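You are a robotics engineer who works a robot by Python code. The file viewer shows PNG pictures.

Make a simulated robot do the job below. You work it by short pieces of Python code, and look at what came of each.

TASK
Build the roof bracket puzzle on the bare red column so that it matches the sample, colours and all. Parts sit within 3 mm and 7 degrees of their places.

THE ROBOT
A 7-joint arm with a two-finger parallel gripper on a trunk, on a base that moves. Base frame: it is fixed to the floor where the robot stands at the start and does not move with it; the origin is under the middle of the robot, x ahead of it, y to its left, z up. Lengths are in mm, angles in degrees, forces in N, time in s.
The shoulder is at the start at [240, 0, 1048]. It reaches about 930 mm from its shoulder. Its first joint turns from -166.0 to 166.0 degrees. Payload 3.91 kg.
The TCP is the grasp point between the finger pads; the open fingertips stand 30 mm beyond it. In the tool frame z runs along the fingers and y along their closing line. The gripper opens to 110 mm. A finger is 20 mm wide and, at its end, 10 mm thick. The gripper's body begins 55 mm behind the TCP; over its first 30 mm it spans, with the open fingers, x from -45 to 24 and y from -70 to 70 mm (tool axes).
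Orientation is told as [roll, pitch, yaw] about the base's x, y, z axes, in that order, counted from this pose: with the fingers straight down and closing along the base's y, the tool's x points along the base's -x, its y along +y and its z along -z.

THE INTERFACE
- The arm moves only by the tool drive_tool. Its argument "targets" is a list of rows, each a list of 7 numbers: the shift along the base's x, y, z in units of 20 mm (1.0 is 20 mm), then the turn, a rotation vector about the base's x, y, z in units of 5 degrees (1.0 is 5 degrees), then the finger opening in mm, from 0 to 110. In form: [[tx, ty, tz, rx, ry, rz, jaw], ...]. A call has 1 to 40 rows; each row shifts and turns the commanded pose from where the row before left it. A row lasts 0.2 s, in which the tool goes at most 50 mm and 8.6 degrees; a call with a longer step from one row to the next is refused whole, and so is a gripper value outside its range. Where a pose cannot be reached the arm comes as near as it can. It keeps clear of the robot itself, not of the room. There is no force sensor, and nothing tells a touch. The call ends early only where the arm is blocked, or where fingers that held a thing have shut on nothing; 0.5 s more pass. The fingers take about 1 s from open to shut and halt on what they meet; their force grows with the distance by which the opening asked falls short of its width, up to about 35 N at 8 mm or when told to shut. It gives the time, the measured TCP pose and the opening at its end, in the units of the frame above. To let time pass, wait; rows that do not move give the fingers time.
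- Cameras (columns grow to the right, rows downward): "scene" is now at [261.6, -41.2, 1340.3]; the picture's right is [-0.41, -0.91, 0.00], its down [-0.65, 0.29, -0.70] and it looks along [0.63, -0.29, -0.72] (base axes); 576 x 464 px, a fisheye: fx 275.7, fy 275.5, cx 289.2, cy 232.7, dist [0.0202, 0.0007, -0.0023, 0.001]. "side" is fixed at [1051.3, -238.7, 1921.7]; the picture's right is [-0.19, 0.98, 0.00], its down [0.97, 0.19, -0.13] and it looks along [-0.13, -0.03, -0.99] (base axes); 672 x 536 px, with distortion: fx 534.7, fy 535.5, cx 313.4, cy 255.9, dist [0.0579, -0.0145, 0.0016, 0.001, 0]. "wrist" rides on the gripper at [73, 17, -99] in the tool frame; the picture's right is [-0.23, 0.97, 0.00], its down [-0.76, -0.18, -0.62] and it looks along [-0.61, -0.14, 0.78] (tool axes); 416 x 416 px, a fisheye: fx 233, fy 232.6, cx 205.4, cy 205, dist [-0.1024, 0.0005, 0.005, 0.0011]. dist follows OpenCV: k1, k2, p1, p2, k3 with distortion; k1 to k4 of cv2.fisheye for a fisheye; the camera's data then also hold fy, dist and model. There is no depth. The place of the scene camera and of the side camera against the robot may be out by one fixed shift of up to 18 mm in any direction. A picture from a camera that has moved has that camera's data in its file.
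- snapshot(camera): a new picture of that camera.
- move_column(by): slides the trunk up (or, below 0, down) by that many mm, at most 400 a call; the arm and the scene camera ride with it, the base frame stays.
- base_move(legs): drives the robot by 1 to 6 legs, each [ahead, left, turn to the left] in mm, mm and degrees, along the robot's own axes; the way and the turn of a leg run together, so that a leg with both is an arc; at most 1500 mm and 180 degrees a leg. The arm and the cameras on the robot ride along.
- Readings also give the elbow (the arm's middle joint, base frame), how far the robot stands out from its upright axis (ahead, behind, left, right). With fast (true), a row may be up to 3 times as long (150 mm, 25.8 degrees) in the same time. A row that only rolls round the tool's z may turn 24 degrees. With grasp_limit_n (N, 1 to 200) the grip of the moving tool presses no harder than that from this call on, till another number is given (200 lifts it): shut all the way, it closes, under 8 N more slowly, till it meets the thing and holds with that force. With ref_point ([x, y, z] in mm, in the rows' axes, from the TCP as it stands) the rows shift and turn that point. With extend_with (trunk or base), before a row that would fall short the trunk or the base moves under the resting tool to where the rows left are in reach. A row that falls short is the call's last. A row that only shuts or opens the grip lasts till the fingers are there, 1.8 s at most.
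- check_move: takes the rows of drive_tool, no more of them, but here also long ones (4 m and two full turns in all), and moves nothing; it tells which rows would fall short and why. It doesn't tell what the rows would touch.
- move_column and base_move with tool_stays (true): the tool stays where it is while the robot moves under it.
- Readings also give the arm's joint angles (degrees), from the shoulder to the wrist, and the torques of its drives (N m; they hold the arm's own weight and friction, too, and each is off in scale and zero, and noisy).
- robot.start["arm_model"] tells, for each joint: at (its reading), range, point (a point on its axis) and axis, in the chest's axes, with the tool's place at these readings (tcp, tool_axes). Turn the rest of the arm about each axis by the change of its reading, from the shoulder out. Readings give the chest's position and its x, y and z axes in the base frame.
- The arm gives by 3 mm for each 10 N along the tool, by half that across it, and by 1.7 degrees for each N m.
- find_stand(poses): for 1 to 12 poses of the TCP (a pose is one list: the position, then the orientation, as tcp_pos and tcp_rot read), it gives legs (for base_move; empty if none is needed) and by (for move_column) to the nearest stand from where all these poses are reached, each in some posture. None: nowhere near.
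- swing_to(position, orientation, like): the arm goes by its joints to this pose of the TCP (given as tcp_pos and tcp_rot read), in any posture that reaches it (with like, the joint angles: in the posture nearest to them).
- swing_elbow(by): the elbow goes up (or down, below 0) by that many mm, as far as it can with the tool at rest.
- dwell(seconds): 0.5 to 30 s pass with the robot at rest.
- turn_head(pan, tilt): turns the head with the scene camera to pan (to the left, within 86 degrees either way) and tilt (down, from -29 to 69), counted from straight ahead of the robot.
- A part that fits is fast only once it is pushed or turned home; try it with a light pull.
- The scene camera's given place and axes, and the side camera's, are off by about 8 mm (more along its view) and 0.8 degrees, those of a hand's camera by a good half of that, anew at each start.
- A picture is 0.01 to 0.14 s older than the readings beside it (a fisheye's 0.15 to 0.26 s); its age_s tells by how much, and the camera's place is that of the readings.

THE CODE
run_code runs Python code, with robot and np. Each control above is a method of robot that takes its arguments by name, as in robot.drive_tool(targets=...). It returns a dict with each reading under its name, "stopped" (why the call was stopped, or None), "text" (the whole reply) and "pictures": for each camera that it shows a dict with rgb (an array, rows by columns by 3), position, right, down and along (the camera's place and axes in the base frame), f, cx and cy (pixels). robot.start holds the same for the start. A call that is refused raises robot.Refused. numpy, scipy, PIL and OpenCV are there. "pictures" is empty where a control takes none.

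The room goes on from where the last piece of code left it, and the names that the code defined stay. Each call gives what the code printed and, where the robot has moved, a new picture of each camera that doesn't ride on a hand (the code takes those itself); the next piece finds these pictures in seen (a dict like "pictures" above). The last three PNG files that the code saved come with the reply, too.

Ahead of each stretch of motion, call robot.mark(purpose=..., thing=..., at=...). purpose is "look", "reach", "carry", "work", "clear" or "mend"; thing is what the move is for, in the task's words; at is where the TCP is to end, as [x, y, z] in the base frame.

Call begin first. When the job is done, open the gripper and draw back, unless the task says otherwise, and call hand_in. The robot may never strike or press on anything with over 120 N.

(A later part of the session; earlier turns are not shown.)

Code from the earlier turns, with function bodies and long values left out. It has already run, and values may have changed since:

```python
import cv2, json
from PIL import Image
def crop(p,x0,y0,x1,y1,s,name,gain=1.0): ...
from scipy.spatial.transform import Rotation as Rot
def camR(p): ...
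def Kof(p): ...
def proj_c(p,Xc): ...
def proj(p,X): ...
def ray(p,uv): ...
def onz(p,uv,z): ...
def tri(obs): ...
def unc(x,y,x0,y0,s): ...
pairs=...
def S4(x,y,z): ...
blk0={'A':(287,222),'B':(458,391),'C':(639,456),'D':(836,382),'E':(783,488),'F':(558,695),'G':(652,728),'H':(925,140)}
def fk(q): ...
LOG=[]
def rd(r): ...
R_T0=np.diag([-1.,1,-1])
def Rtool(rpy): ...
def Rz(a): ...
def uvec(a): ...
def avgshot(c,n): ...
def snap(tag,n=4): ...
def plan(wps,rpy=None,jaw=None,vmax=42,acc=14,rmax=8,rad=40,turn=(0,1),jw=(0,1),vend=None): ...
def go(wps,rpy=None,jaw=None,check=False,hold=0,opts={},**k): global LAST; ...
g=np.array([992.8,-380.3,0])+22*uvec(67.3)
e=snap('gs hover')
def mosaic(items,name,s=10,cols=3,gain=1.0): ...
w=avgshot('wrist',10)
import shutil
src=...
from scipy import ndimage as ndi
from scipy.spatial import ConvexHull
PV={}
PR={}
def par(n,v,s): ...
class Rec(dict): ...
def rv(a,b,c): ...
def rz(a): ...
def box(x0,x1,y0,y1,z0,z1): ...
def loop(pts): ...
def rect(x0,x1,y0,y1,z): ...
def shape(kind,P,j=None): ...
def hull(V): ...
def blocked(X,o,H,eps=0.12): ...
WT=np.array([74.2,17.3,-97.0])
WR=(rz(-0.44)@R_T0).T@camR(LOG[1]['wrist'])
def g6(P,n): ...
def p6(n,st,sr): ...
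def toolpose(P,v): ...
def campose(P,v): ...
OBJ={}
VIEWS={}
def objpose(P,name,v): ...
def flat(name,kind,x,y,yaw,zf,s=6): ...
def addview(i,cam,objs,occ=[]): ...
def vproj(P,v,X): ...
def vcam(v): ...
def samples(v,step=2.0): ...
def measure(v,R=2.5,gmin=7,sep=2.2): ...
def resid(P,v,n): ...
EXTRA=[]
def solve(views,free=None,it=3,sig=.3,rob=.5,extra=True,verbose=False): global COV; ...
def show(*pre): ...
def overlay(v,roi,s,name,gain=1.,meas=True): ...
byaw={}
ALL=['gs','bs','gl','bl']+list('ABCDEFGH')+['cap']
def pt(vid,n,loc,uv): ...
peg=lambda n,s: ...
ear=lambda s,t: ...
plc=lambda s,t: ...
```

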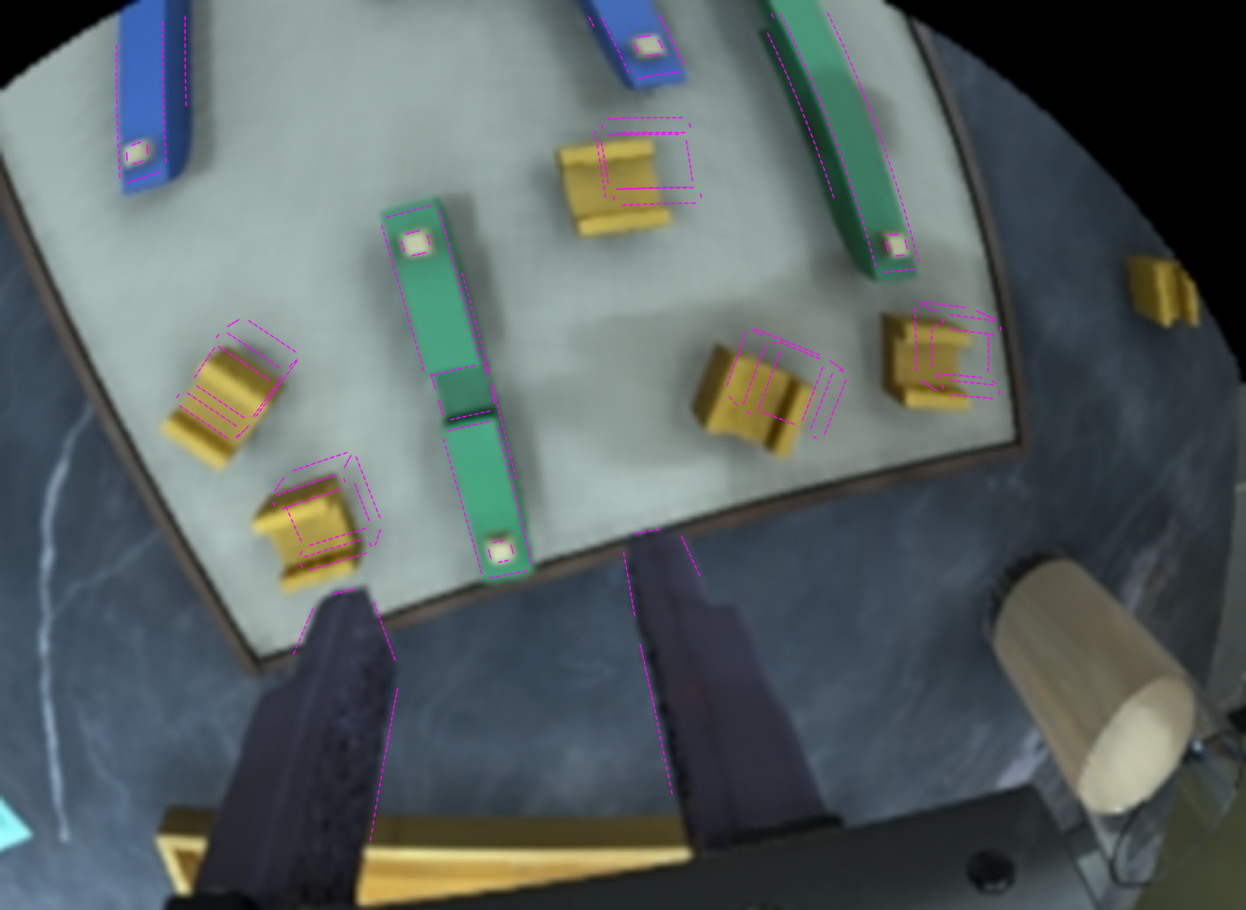

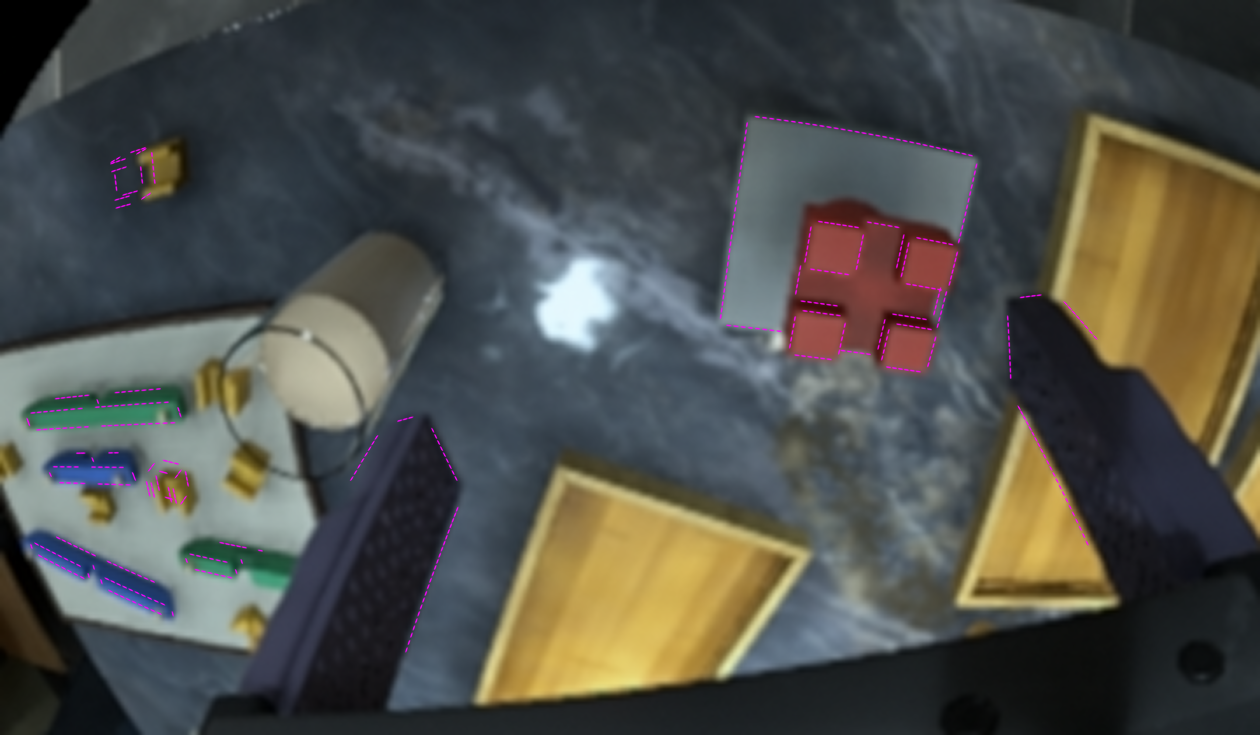

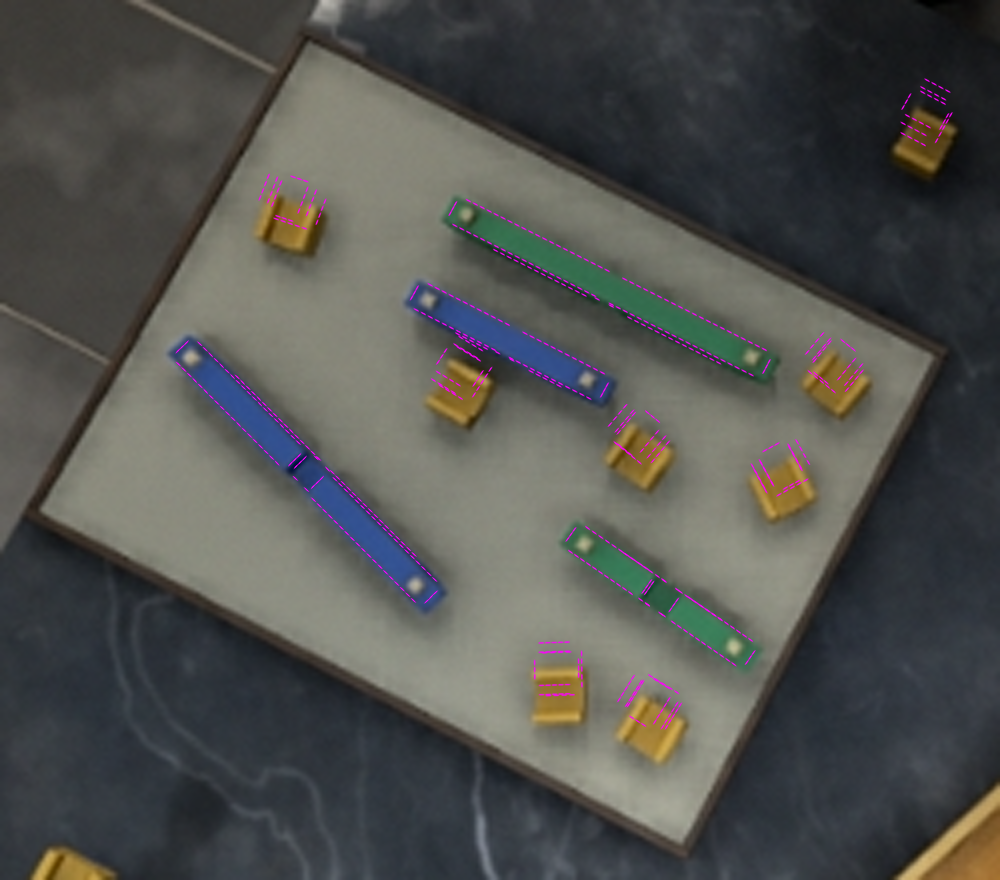

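```python
for k,v in [('zt',705),('zH',701),('zc',783),('zm',705)]: par(k,v,40)
par('Ls',124,4); par('Ll',204,4)
for c in('side.','scene.'):
    for k in 'xyz': PR[c+k]=(0,18)
EXTRA[:]=[x for x in EXTRA if x[3][1]!='fin']
for v in VIEWS.values():
    if v['cam']=='wrist':
        measure(v,3); v['M']={'fin':v['M']['fin']}
solve(list(VIEWS.values()),it=5)
sdc=vcam(VIEWS['side1'])
for k in 'ABCDEFGH':
    c=onz(sdc,unc(*blk0[k],90,140,4),PV['zt']+16)[0]; par(k+'.x',c[0],10); par(k+'.y',c[1],10)
PV['zH']=PV['zt']-4
for R in (3,2.5,2,1.5,1.5):
    for v in VIEWS.values(): measure(v,R if v['cam']=='wrist' else min(R,1.5),gmin=5)
    solve(list(VIEWS.values()),it=2)
solve(list(VIEWS.values()),it=3,extra=False,verbose=True)
show('','wrist.','scene.','side.','cap','gs','wrist0','wrist1','wrist2')
overlay(VIEWS['wrist2'],(60,0,416,260),3.5,'a.png'); overlay(VIEWS['wrist1'],(0,60,360,270),3.5,'b.png'); overlay(VIEWS['side1'],(90,140,340,360),4,'c.png',1.8,False)
```

```text
side1/gs:69,0.13 side1/bs:65,0.22 side1/gl:126,0.15 side1/bl:133,0.22 side1/A:41,0.20 side1/B:41,0.13 side1/C:41,0.17 side1/D:41,0.26 side1/E:46,0.25 side1/F:41,0.35 side1/G:40,0.25 side1/H:36,0.20 side1/cap:187,0.11 scene0/gs:32,0.13 scene0/bs:34,0.17 scene0/gl:63,0.15 scene0/bl:57,0.17 scene0/A:15,0.11 scene0/B:10,0.10 scene0/C:14,0.28 scene0/D:18,0.19 scene0/E:19,0.22 scene0/F:17,0.17 scene0/G:13,0.17 scene0/H:21,0.31 scene0/cap:87,0.14 scene1/gs:47,0.18 scene1/bs:50,0.12 scene1/gl:94,0.13 scene1/bl:82,0.15 scene1/A:24,0.09 scene1/B:17,0.26 scene1/C:30,0.17 scene1/D:28,0.21 scene1/E:24,0.18 scene1/F:22,0.14 scene1/G:20,0.27 scene1/H:34,0.15 scene1/cap:118,0.10 wrist0/cap:76,0.12 wrist0/fin:82,0.10 wrist1/cap:233,0.15 wrist1/fin:81,0.17 wrist1/H:33,0.27 wrist1/gl:60,0.11 wrist1/bs:29,0.17 wrist1/bl:59,0.12 wrist1/gs:25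,0.11 wrist1/C:24,0.10 wrist2/fin:83,0.20 wrist2/gs:186,0.19 wrist2/bs:41,0.10 wrist2/gl:117,0.10 wrist2/bl:72,0.11 wrist2/C:96,0.20 wrist2/D:85,0.17 wrist2/E:88,0.15 wrist2/F:84,0.09 wrist2/G:87,0.12 wrist2/H:23,0.18
Ls=126.02(0.27)  Ll=206.80(0.45)  pxs=49.93(0.13)  pxl=90.08(0.26)  aw=15.96(0.08)  ah=22.49(0.15)  an=16.94(0.25)  nd=11.20(0.55)  pw=7.03(0.12)  ph=6.86(0.31)  bx=26.10(0.11)  by=28.56(0.10)  bg=18.45(0.11)  bh=20.36(0.21)  bf=10.80(0.20)  cw=59.20(0.15)  cg=17.80(0.13)  ce=13.47(0.23)  plw=109.95(0.21)  plz=59.37(0.29)  mx=302.00(0.00)  my=396.00(0.00)  fx=9.62(0.06)  fy=0.84(0.08)  fz=30.00(0.20)  ft=9.26(0.17)  ft2=9.46(0.17)  zt=705.77(0.62)  zH=697.49(0.71)  zc=781.67(0.71)  zm=705.00(0.00)
wrist.x=-0.08(0.23)  wrist.y=0.31(0.20)  wrist.z=-2.10(0.33)  wrist.a=-0.06(0.06)  wrist.b=-0.29(0.09)  wrist.c=-0.40(0.06)
scene.x=2.07(1.22)  scene.y=8.15(1.42)  scene.z=-4.96(1.20)  scene.a=0.52(0.11)  scene.b=0.66(0.12)  scene.c=-0.46(0.12)
side.x=14.57(3.68)  side.y=5.53(2.74)  side.z=-16.13(1.46)  side.a=-0.03(0.13)  side.b=0.13(0.18)  side.c=0.20(0.08)
cap.x=883.26(0.54)  cap.y=68.16(0.43)  cap.c=-20.26(0.11)
gs.x=1004.82(0.53)  gs.y=-376.84(0.50)  gs.c=67.11(0.12)
wrist0.x=-0.11(0.47)  wrist0.y=0.28(0.46)  wrist0.z=-0.30(0.46)  wrist0.a=0.09(0.10)  wrist0.b=0.13(0.10)  wrist0.c=0.06(0.10)
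wrist1.x=-0.29(0.42)  wrist1.y=-0.28(0.42)  wrist1.z=-1.10(0.41)  wrist1.a=0.03(0.07)  wrist1.b=-0.08(0.09)  wrist1.c=0.16(0.07)
wrist2.x=0.33(0.45)  wrist2.y=-0.03(0.47)  wrist2.z=1.41(0.42)  wrist2.a=0.09(0.10)  wrist2.b=0.04(0.09)  wrist2.c=-0.30(0.08)
at 6 s; pictures: a.png, b.png, c.png
```

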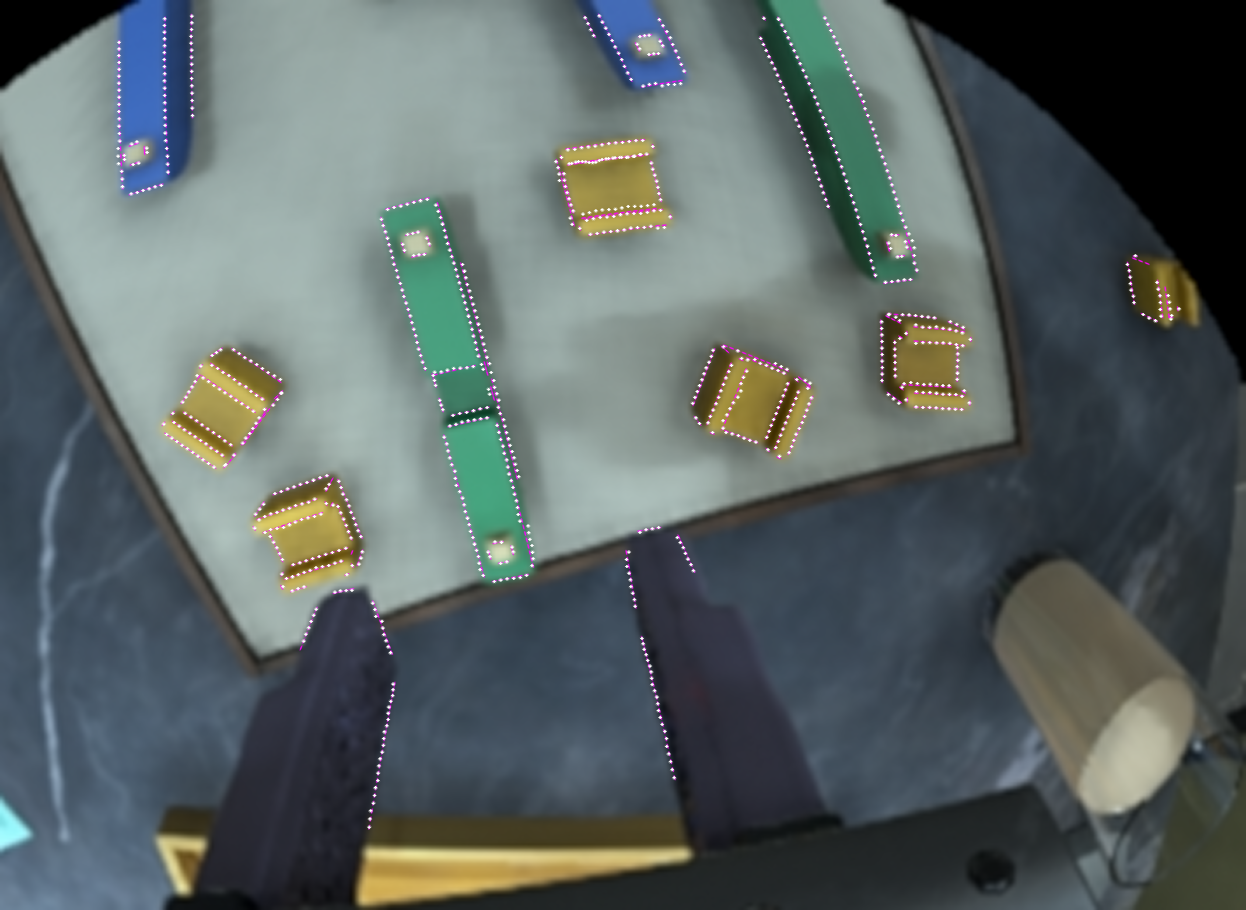

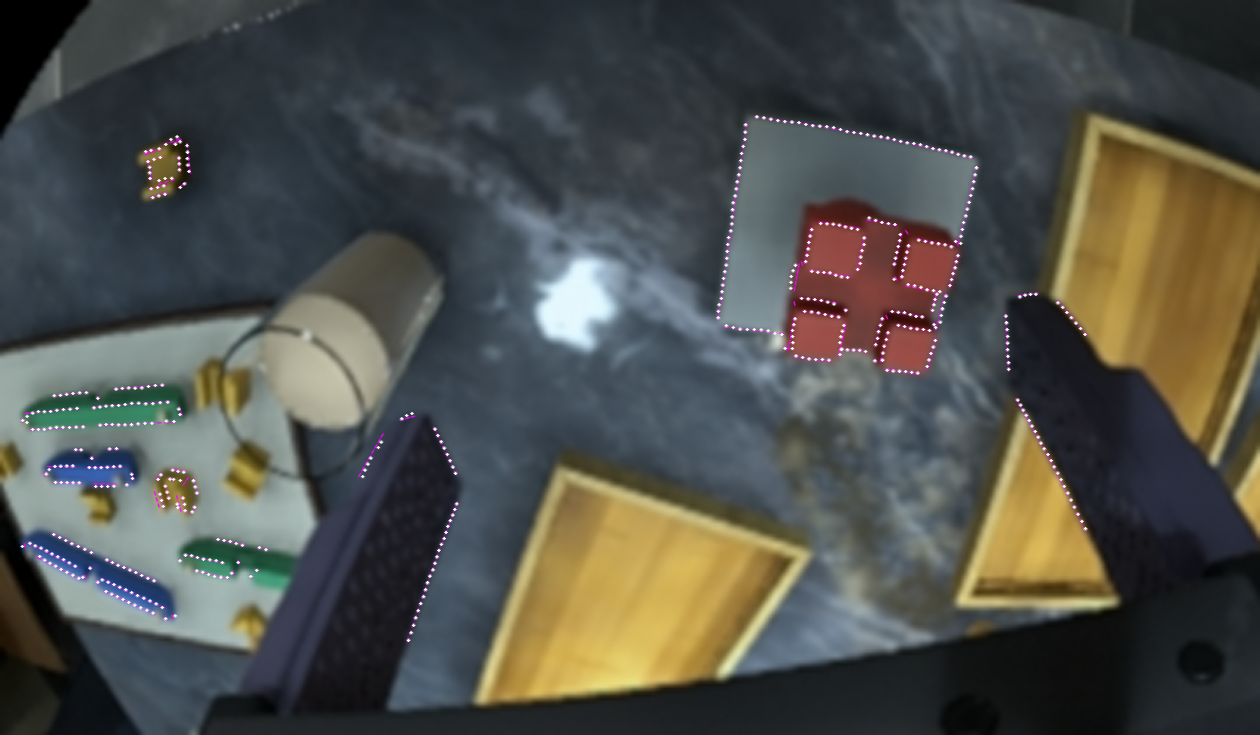

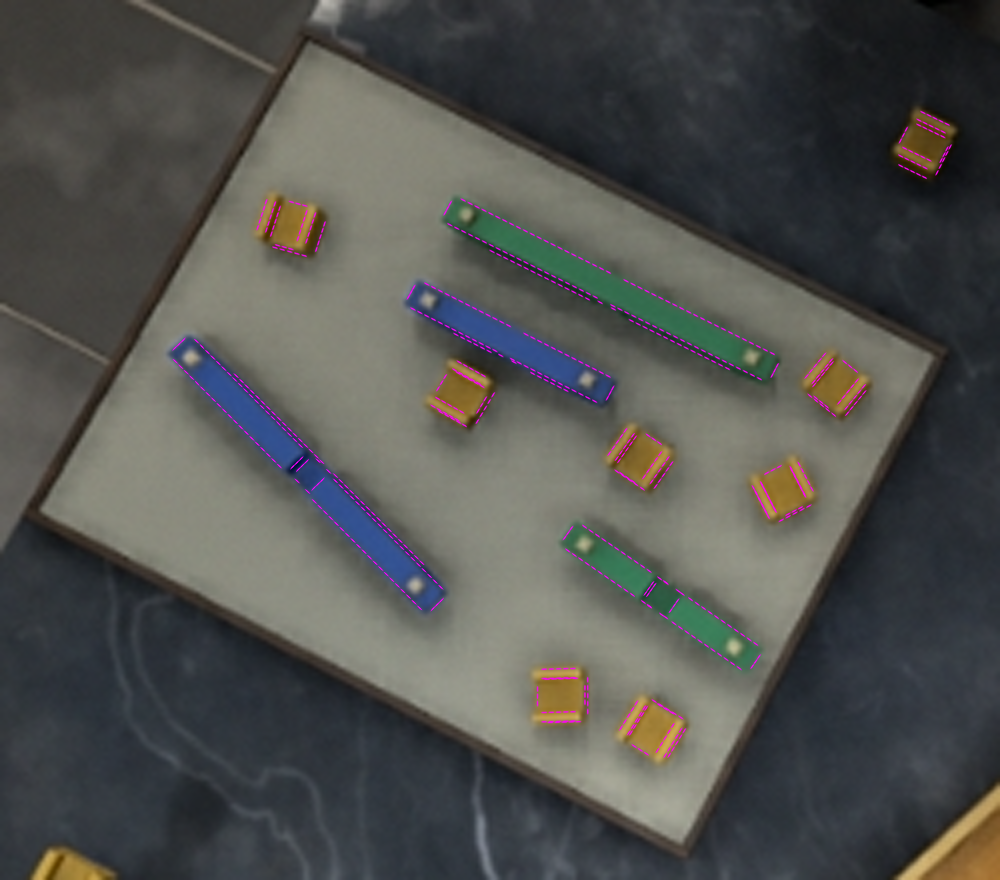

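```python
EXTRA.clear()
def rpy_of(R): return Rot.from_matrix(R@R_T0.T).as_euler('xyz',degrees=True)
def toolinfo(v):
    R,t=toolpose(PV,v); e=LOG[v['i']]
    print(v['id'],'fit',t,rpy_of(R),'| camdata-cmd',v['pt']-e['cmd']['p'],rpy_of(v['Rt']),'| fit-cmd',t-e['cmd']['p'],'| read-cmd',np.array(e['last']['tcp_pos'])-e['cmd']['p'])
toolinfo(VIEWS['wrist2'])
g=np.array([PV['gs.x'],PV['gs.y'],750.5])+20*uvec(PV['gs.c'])
robot.mark(purpose='reach',thing='short green arm of the puzzle',at=list(g))
go([g+[-.5,0,45],g+[-.5,0,0]],[0,0,67.2],36,vmax=30,jw=(0,.6))
e=snap('gs at grasp',6)
v=addview(3,'wrist',['fin','gs','bs','gl','bl']+list('CDEFG'))
for R in(4,3,2): 
    measure(v,R); solve([v],free=lambda k:k.startswith(v['id']+'.'))
measure(v,1.5); solve(list(VIEWS.values()),it=3)
show('','wrist.','cap','gs','wrist1','wrist2','wrist3'); toolinfo(v)
overlay(v,(60,0,416,260),3.5,'a.png',meas=False); crop(e['wrist'],130,20,280,220,6,'b.png')
```

```text
wrist2 fit [1002.   -359.46  856.13] [ 0.1  -0.24 66.99] | camdata-cmd [ 0.38  0.57 -0.28] [ 0.03 -0.17 67.29] | fit-cmd [0.71 0.54 1.13] | read-cmd [ 1.21 -0.6  -0.2 ]
None tcp [1013.3, -356.3, 751.2] [0.1, -0.1, 67.2] w 35.9 q [-20.4, 91.7, 106.0, 79.1, 85.2, 74.8, 54.5] elbow [800.4, -80.7, 1048.4] base [208.5, -171.4, -0.4] chest [350.6, -169.9, 1046.4] tau [0.52, 20.28, -9.14, -0.72, 0.05, -0.11, 0.04] t 7.4
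   rows 7 cmd [1012.1  -358.41  750.5 ] [ 0.   0.  67.2] err [1.2  2.11 0.7 ]
snap 3 gs at grasp cam in cmd tool [ 72.56  16.79 -97.4 ] cam in read tool [ 74.81  17.25 -96.8 ]
Ls=125.94(0.25)  Ll=206.48(0.41)  pxs=49.87(0.11)  pxl=89.82(0.23)  aw=15.96(0.07)  ah=22.80(0.12)  an=16.93(0.24)  nd=11.00(0.53)  pw=6.90(0.10)  ph=7.45(0.15)  bx=25.98(0.06)  by=28.33(0.07)  bg=18.34(0.07)  bh=20.95(0.10)  bf=11.35(0.11)  cw=59.15(0.14)  cg=17.78(0.13)  ce=13.43(0.23)  plw=109.83(0.20)  plz=59.25(0.29)  mx=302.00(0.00)  my=396.00(0.00)  fx=9.56(0.06)  fy=0.73(0.06)  fz=30.00(0.20)  ft=9.40(0.13)  ft2=9.47(0.14)  zt=705.67(0.49)  zH=697.20(0.59)  zc=781.81(0.65)  zm=705.00(0.00)
wrist.x=0.04(0.19)  wrist.y=0.28(0.17)  wrist.z=-1.70(0.29)  wrist.a=-0.05(0.05)  wrist.b=-0.42(0.08)  wrist.c=-0.42(0.05)
cap.x=883.61(0.50)  cap.y=68.33(0.41)  cap.c=-20.24(0.11)
gs.x=1005.09(0.38)  gs.y=-376.03(0.35)  gs.c=66.97(0.11)
wrist1.x=-0.09(0.41)  wrist1.y=-0.24(0.41)  wrist1.z=-1.08(0.40)  wrist1.a=0.08(0.07)  wrist1.b=-0.00(0.09)  wrist1.c=0.17(0.06)
wrist2.x=0.47(0.35)  wrist2.y=0.53(0.36)  wrist2.z=1.70(0.33)  wrist2.a=0.06(0.08)  wrist2.b=0.00(0.08)  wrist2.c=-0.34(0.06)
wrist3.x=-0.32(0.34)  wrist3.y=-0.66(0.36)  wrist3.z=-0.20(0.33)  wrist3.a=0.09(0.08)  wrist3.b=-0.13(0.06)  wrist3.c=0.13(0.07)
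wrist3 fit [1012.8  -357.52  750.81] [ 0.05 -0.25 67.28] | camdata-cmd [1.01 1.55 0.51] [ 0.14 -0.12 67.15] | fit-cmd [0.7  0.89 0.31] | read-cmd [1.2  2.11 0.7 ]
at 7 s; pictures: scene, side, a.png, b.png
```

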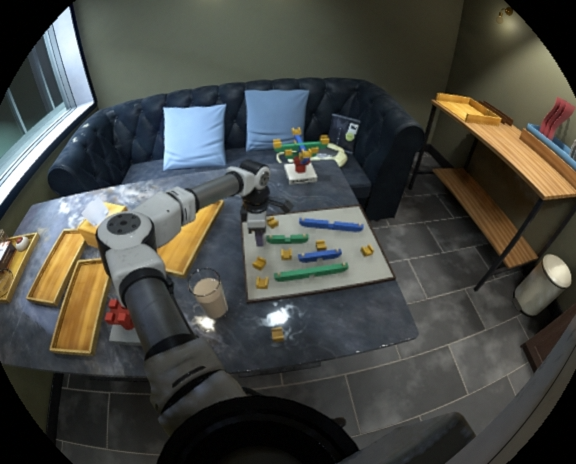

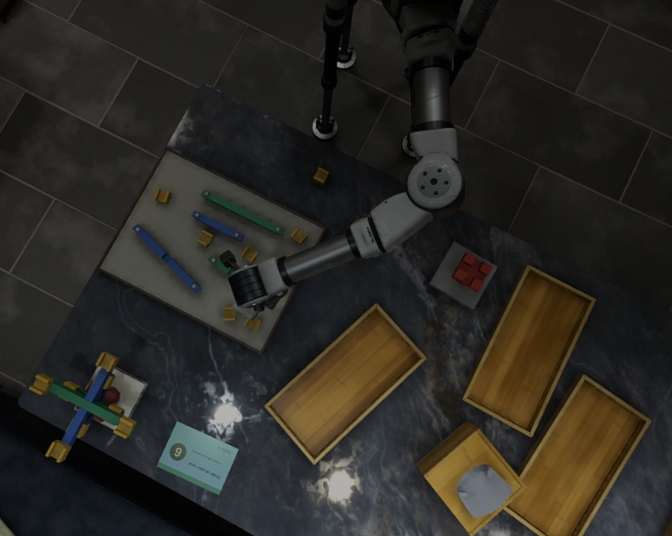

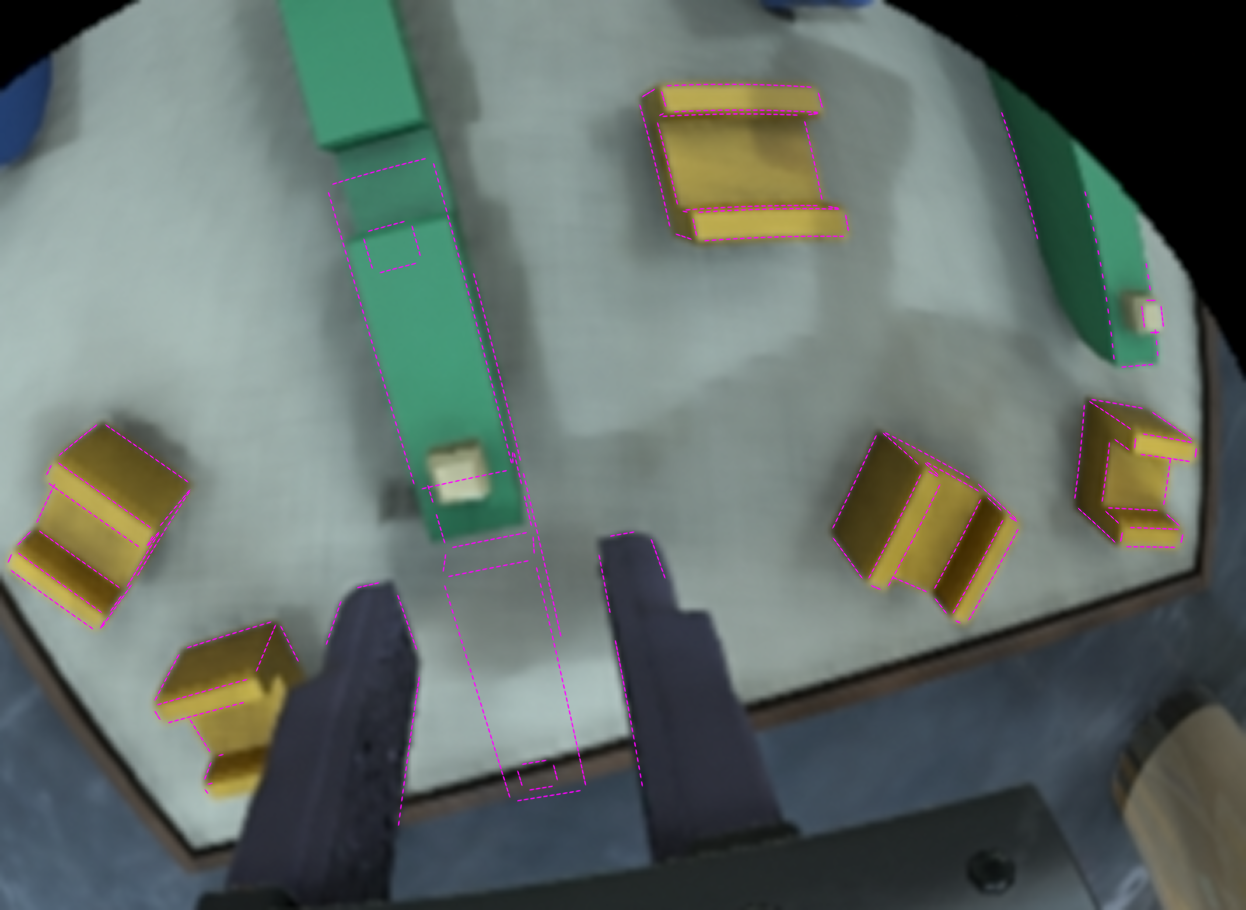

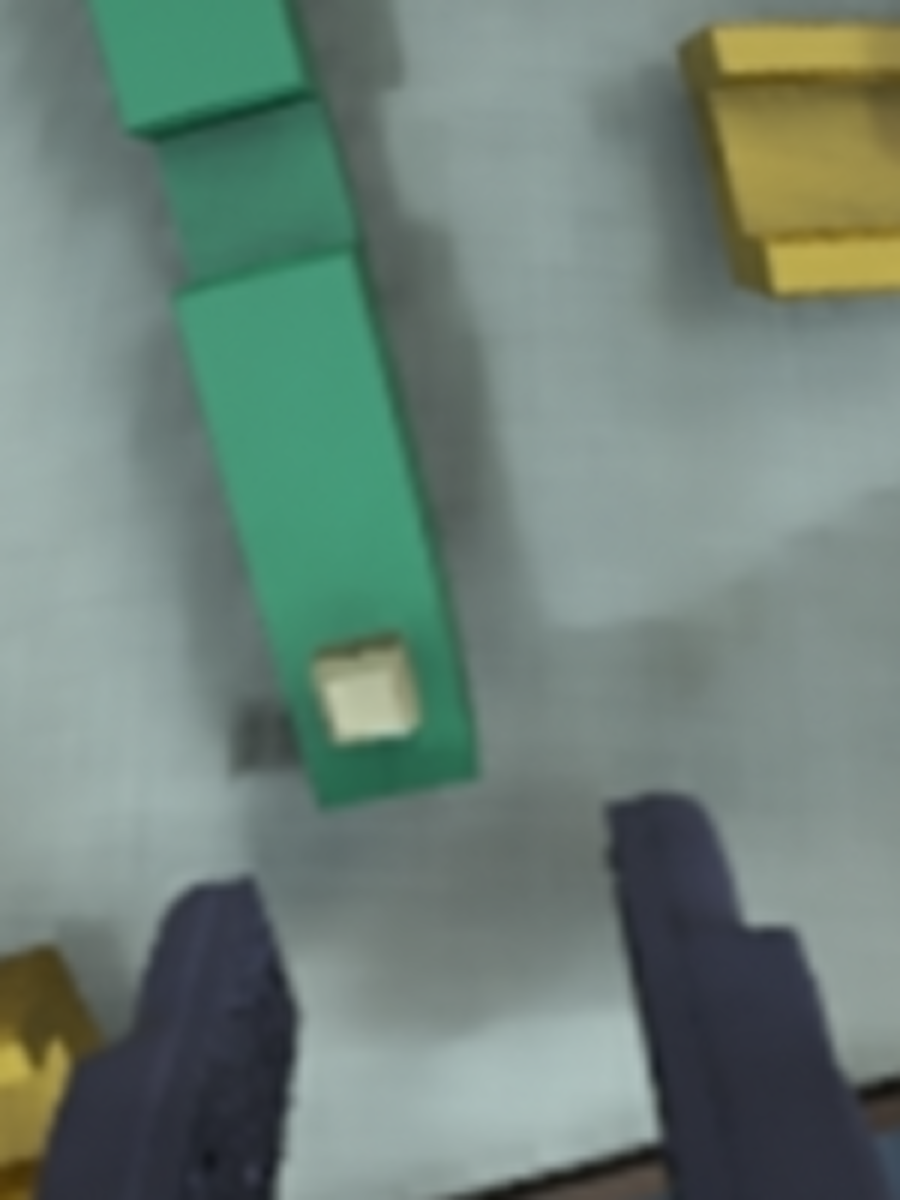

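```python
v=VIEWS['wrist3']; wc=vcam(v); zt=PV['zt']+PV['ah']
q=onz(wc,[unc(*a,130,20,6) for a in[(322,808),(480,774),(175,293),(355,250),(128,132),(308,90)]],zt); print(q)
c=(q[2]+q[3]+q[4]+q[5])/4; d=(q[0]+q[1])/2-c
flat('gs2','gs',c[0],c[1],np.degrees(np.arctan2(d[1],d[0])),lambda P:P['zt']+P['ah'])
v['objs']=[('gs2' if o=='gs' else o) for o in v['objs']]
for R in(3,2): 
    measure(v,R); solve([v],free=lambda k:k.startswith((v['id']+'.','gs2')))
for u in VIEWS.values(): measure(u,1.5,gmin=5)
solve(list(VIEWS.values()),it=3)
show('','wrist.','cap','gs','wrist1','wrist2','wrist3'); toolinfo(v)
overlay(v,(60,0,416,260),3.5,'a.png',meas=False); crop(LOG[3]['scene'],235,200,400,310,7,'b.png',1.1); crop(LOG[3]['side'],90,140,340,360,4,'c.png',1.8)
```

```text
[[1012.7  -377.79  728.47]
 [ 998.26 -371.85  728.47]
 [ 991.21 -427.29  728.47]
 [ 976.76 -420.72  728.47]
 [ 984.42 -443.47  728.47]
 [ 970.27 -436.52  728.47]]
Ls=125.39(0.23)  Ll=206.39(0.41)  pxs=49.83(0.11)  pxl=89.89(0.23)  aw=15.89(0.06)  ah=22.78(0.12)  an=17.61(0.15)  nd=11.42(0.44)  pw=6.54(0.08)  ph=7.49(0.15)  bx=25.96(0.06)  by=28.32(0.07)  bg=18.32(0.07)  bh=21.05(0.10)  bf=11.43(0.11)  cw=59.17(0.14)  cg=17.80(0.13)  ce=13.43(0.23)  plw=109.86(0.20)  plz=59.22(0.29)  mx=302.00(0.00)  my=396.00(0.00)  fx=9.56(0.06)  fy=0.72(0.06)  fz=30.00(0.20)  ft=9.40(0.13)  ft2=9.44(0.14)  zt=705.55(0.49)  zH=697.20(0.59)  zc=781.65(0.65)  zm=705.00(0.00)
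wrist.x=-0.03(0.19)  wrist.y=0.34(0.17)  wrist.z=-1.67(0.29)  wrist.a=-0.03(0.05)  wrist.b=-0.40(0.08)  wrist.c=-0.41(0.05)
cap.x=883.66(0.50)  cap.y=68.30(0.41)  cap.c=-20.24(0.11)
gs.x=1005.21(0.38)  gs.y=-376.15(0.35)  gs.c=67.05(0.11)  gs2.x=980.99(0.39)  gs2.y=-431.85(0.37)  gs2.c=66.79(0.10)
wrist1.x=-0.11(0.41)  wrist1.y=-0.28(0.41)  wrist1.z=-1.11(0.40)  wrist1.a=0.10(0.07)  wrist1.b=-0.02(0.08)  wrist1.c=0.18(0.06)
wrist2.x=0.55(0.35)  wrist2.y=0.55(0.35)  wrist2.z=1.69(0.33)  wrist2.a=0.05(0.08)  wrist2.b=0.03(0.08)  wrist2.c=-0.34(0.06)
wrist3.x=-0.41(0.34)  wrist3.y=-0.69(0.36)  wrist3.z=-0.15(0.33)  wrist3.a=0.06(0.08)  wrist3.b=-0.18(0.07)  wrist3.c=0.11(0.07)
wrist3 fit [1012.71 -357.55  750.86] [-0.01 -0.24 67.27] | camdata-cmd [1.01 1.55 0.51] [ 0.14 -0.12 67.15] | fit-cmd [0.61 0.86 0.36] | read-cmd [1.2  2.11 0.7 ]
at 7 s; pictures: a.png, b.png, c.png
```

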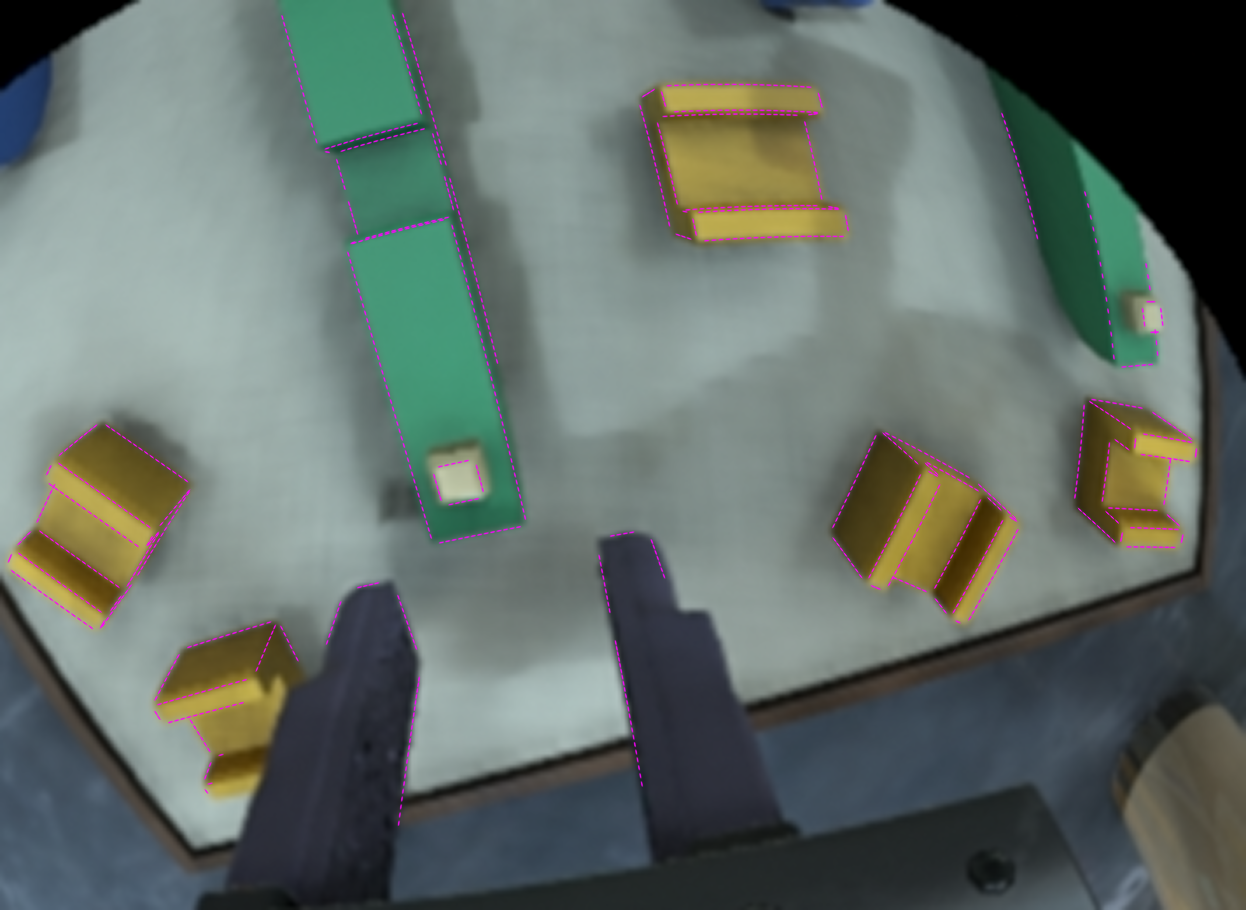

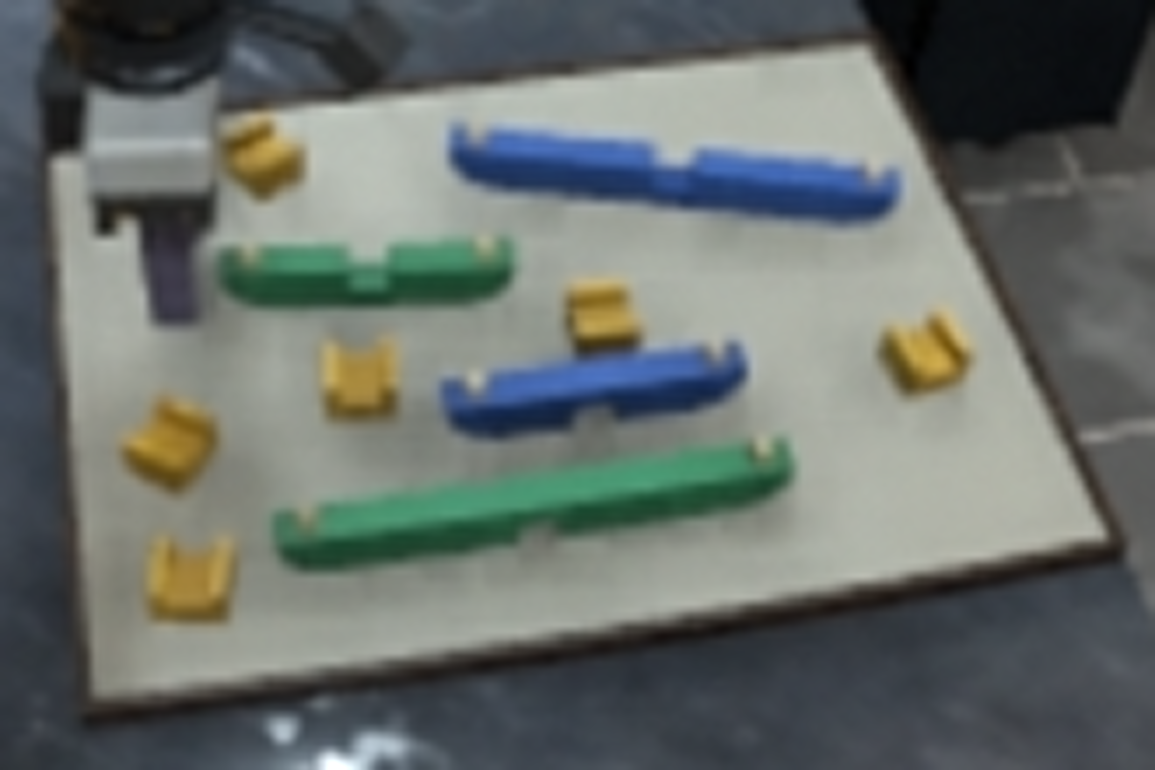

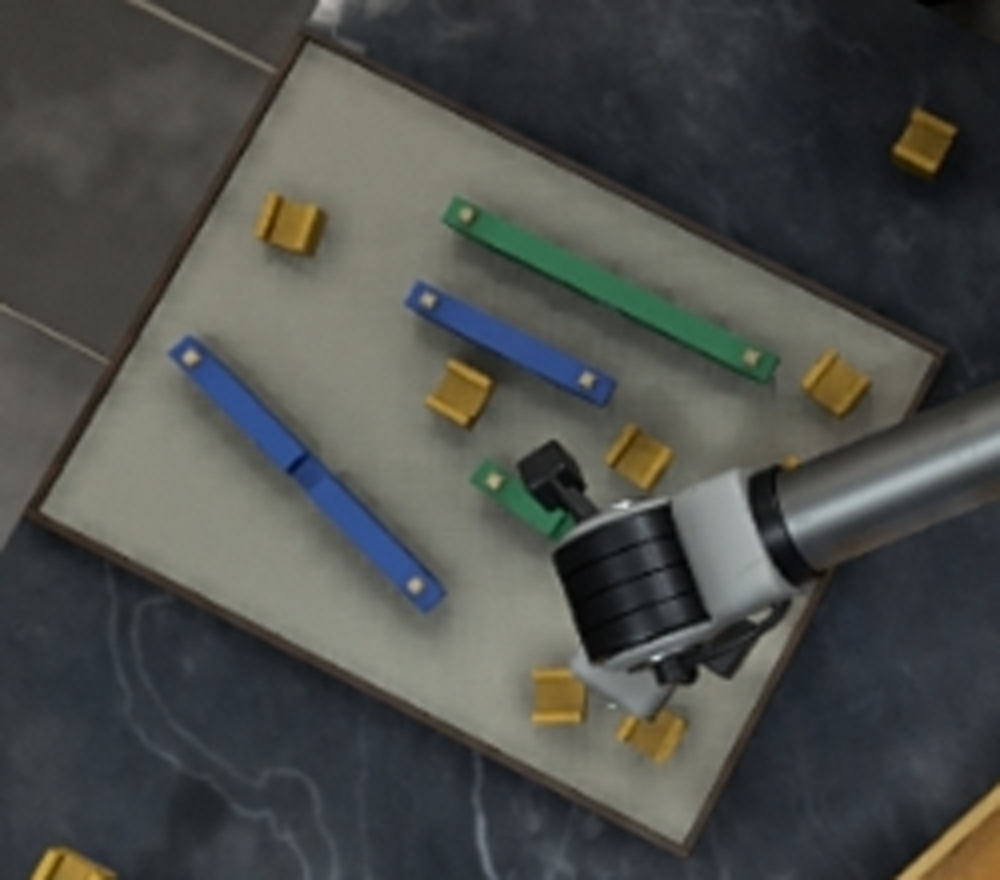

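```python
OFF=np.array([.6,.8,.4])
g=np.array([PV['gs2.x'],PV['gs2.y'],750.5])+20*uvec(PV['gs2.c'])
robot.mark(purpose='reach',thing='short green arm of the puzzle',at=list(g))
go([g-OFF],[0,0,66.8],36,vmax=25)
def fitview(i,objs,occ=[],free=(),Rs=(4,3,2,1.5),verbose=True):
    v=addview(i,'wrist',objs,occ)
    fr=(v['id']+'.',)+tuple(free)
    for R in Rs:
        measure(v,R); solve([v],free=lambda k:k.startswith(fr),verbose=verbose and R==Rs[-1])
    toolinfo(v); return v
def rel(v,n):
    R,t=toolpose(PV,v); Ro,to=objpose(PV,n,v); F=R@R_T0.T
    return F.T@(to-t),Rot.from_matrix(F.T@Ro).as_euler('xyz',degrees=True)
e=snap('gs at grasp 2',6)
v=fitview(4,['fin','gs2','bs','gl','bl']+list('BCDEFG'))
print(rel(v,'gs2'))
overlay(v,(60,0,416,260),3.5,'a.png',meas=False)
```

```text
None tcp [989.4, -414.3, 749.5] [0.2, -0.2, 66.6] w 35.9 q [-14.6, 91.5, 105.8, 79.4, 85.5, 75.0, 48.9] elbow [807.0, -118.3, 1046.9] base [208.5, -171.4, -0.4] chest [350.6, -170.0, 1046.4] tau [0.17, 19.98, -9.31, -1.05, -0.07, 0.0, 0.06] t 8.7
   rows 5 cmd [ 988.27 -414.27  750.1 ] [ 0.   0.  66.8] err [ 1.13 -0.03 -0.6 ]
snap 4 gs at grasp 2 cam in cmd tool [ 74.5   17.11 -96.6 ] cam in read tool [ 74.63  18.24 -97.4 ]
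wrist4/fin:78,0.36 wrist4/gs2:224,0.34 wrist4/bs:114,0.54 wrist4/gl:142,0.26 wrist4/bl:88,0.21 wrist4/B:38,0.36 wrist4/C:74,0.26 wrist4/D:94,0.23 wrist4/E:107,0.13 wrist4/F:59,0.16
wrist4 fit [ 990.62 -411.28  747.87] [-0.08 -0.48 66.69] | camdata-cmd [ 0.18  0.07 -0.08] [ 0.13 -0.28 66.68] | fit-cmd [ 2.35  2.99 -2.23] | read-cmd [ 1.13 -0.03 -0.6 ]
(array([-22.86,   0.73, -19.35]), array([0.08, 0.48, 0.1 ]))
at 9 s; pictures: scene, side, a.png
```

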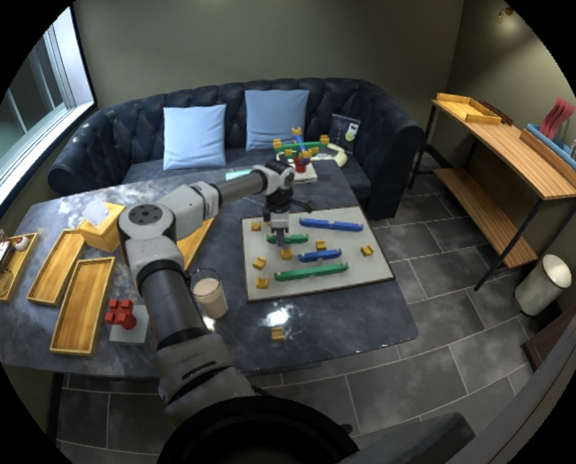

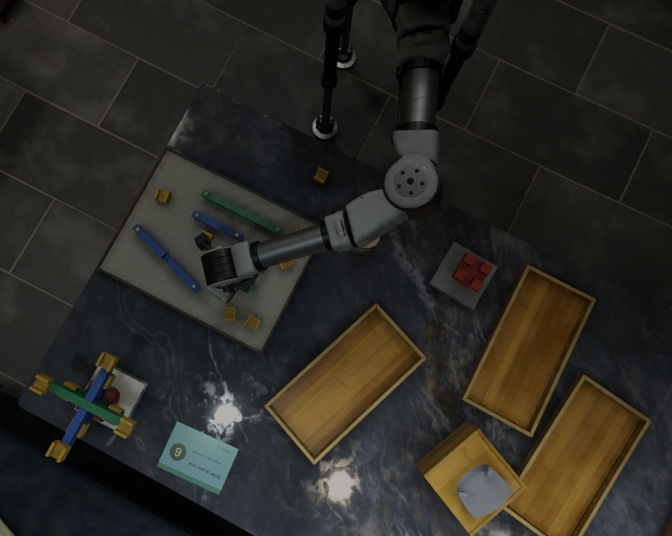

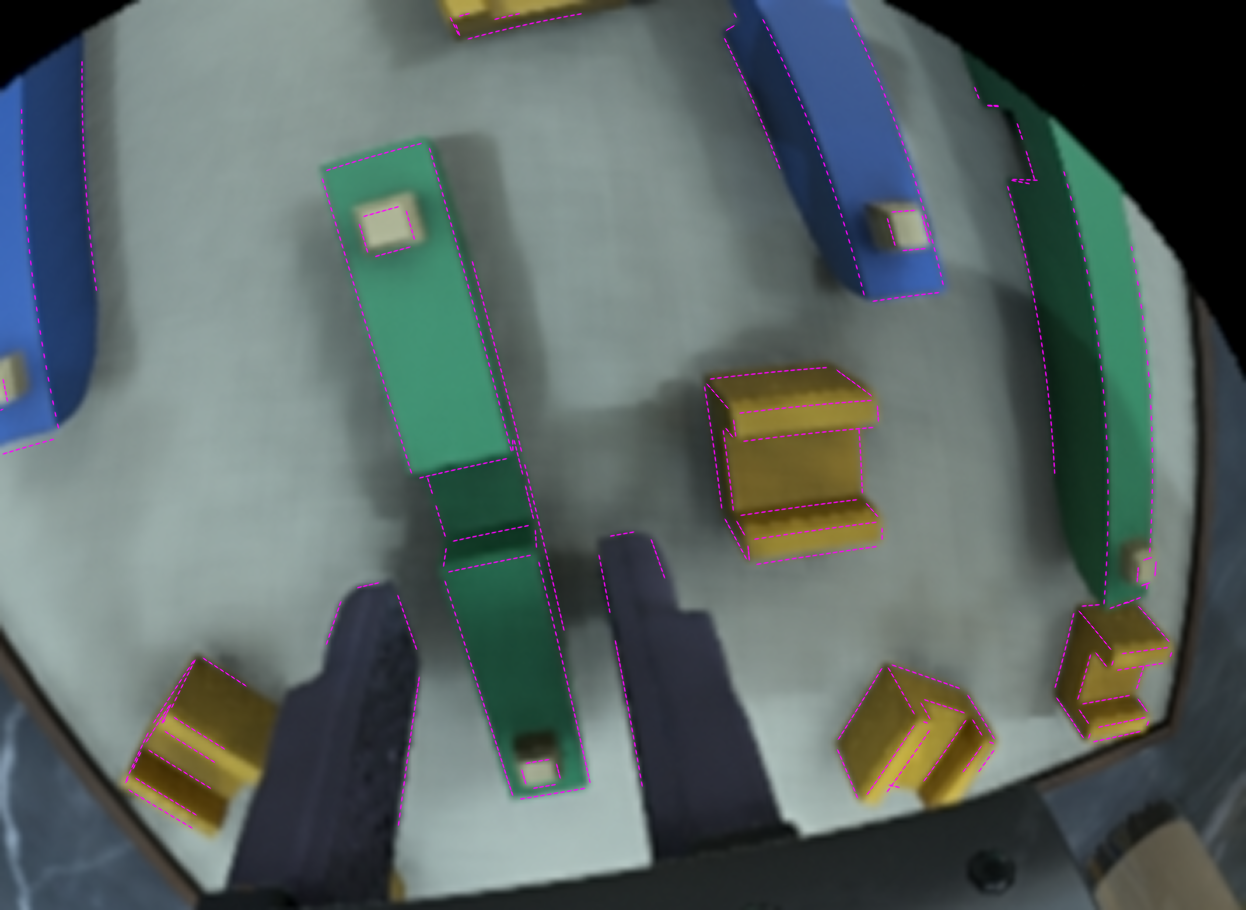

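```python
ps=[robot.snapshot(camera='wrist')['pictures']['wrist'] for i in range(6)]
ref=cv2.cvtColor(LOG[4]['wrist']['rgb'],cv2.COLOR_RGB2GRAY)[20:148,100:356]
win=cv2.createHanningWindow((256,128),cv2.CV_32F)
for p in ps:
    g_=cv2.cvtColor(p['rgb'].astype(np.float32),cv2.COLOR_RGB2GRAY)[20:148,100:356]
    print(p['age_s'],p['position'],cv2.phaseCorrelate(ref.copy(),g_.copy(),win))
for k in 'xyzabc': PV['wrist4.'+k]=0
overlay(v,(60,0,416,260),3.5,'a.png',meas=False)
```

```text
0.233 [ 943.2 -476.   846.7] ((-0.015533129009696722, -0.02187588058703227), 0.933010293636471)
0.233 [ 943.2 -476.   846.7] ((0.04693077894150122, 0.02379251722855713), 0.9247802176978439)
0.233 [ 943.2 -476.   846.7] ((-0.009997867345504119, -0.012506789444117317), 0.9373666713945568)
0.233 [ 943.2 -476.   846.7] ((0.007628720715956661, -0.004442334828013372), 0.9531489693326876)
0.233 [ 943.2 -476.   846.7] ((-0.015613991715639486, 0.0032298091736819856), 0.9353970852680504)
0.233 [ 943.2 -476.   846.7] ((-0.05527853421250484, -0.0005430778980297646), 0.9287452595308423)
at 9 s; pictures: a.png
```

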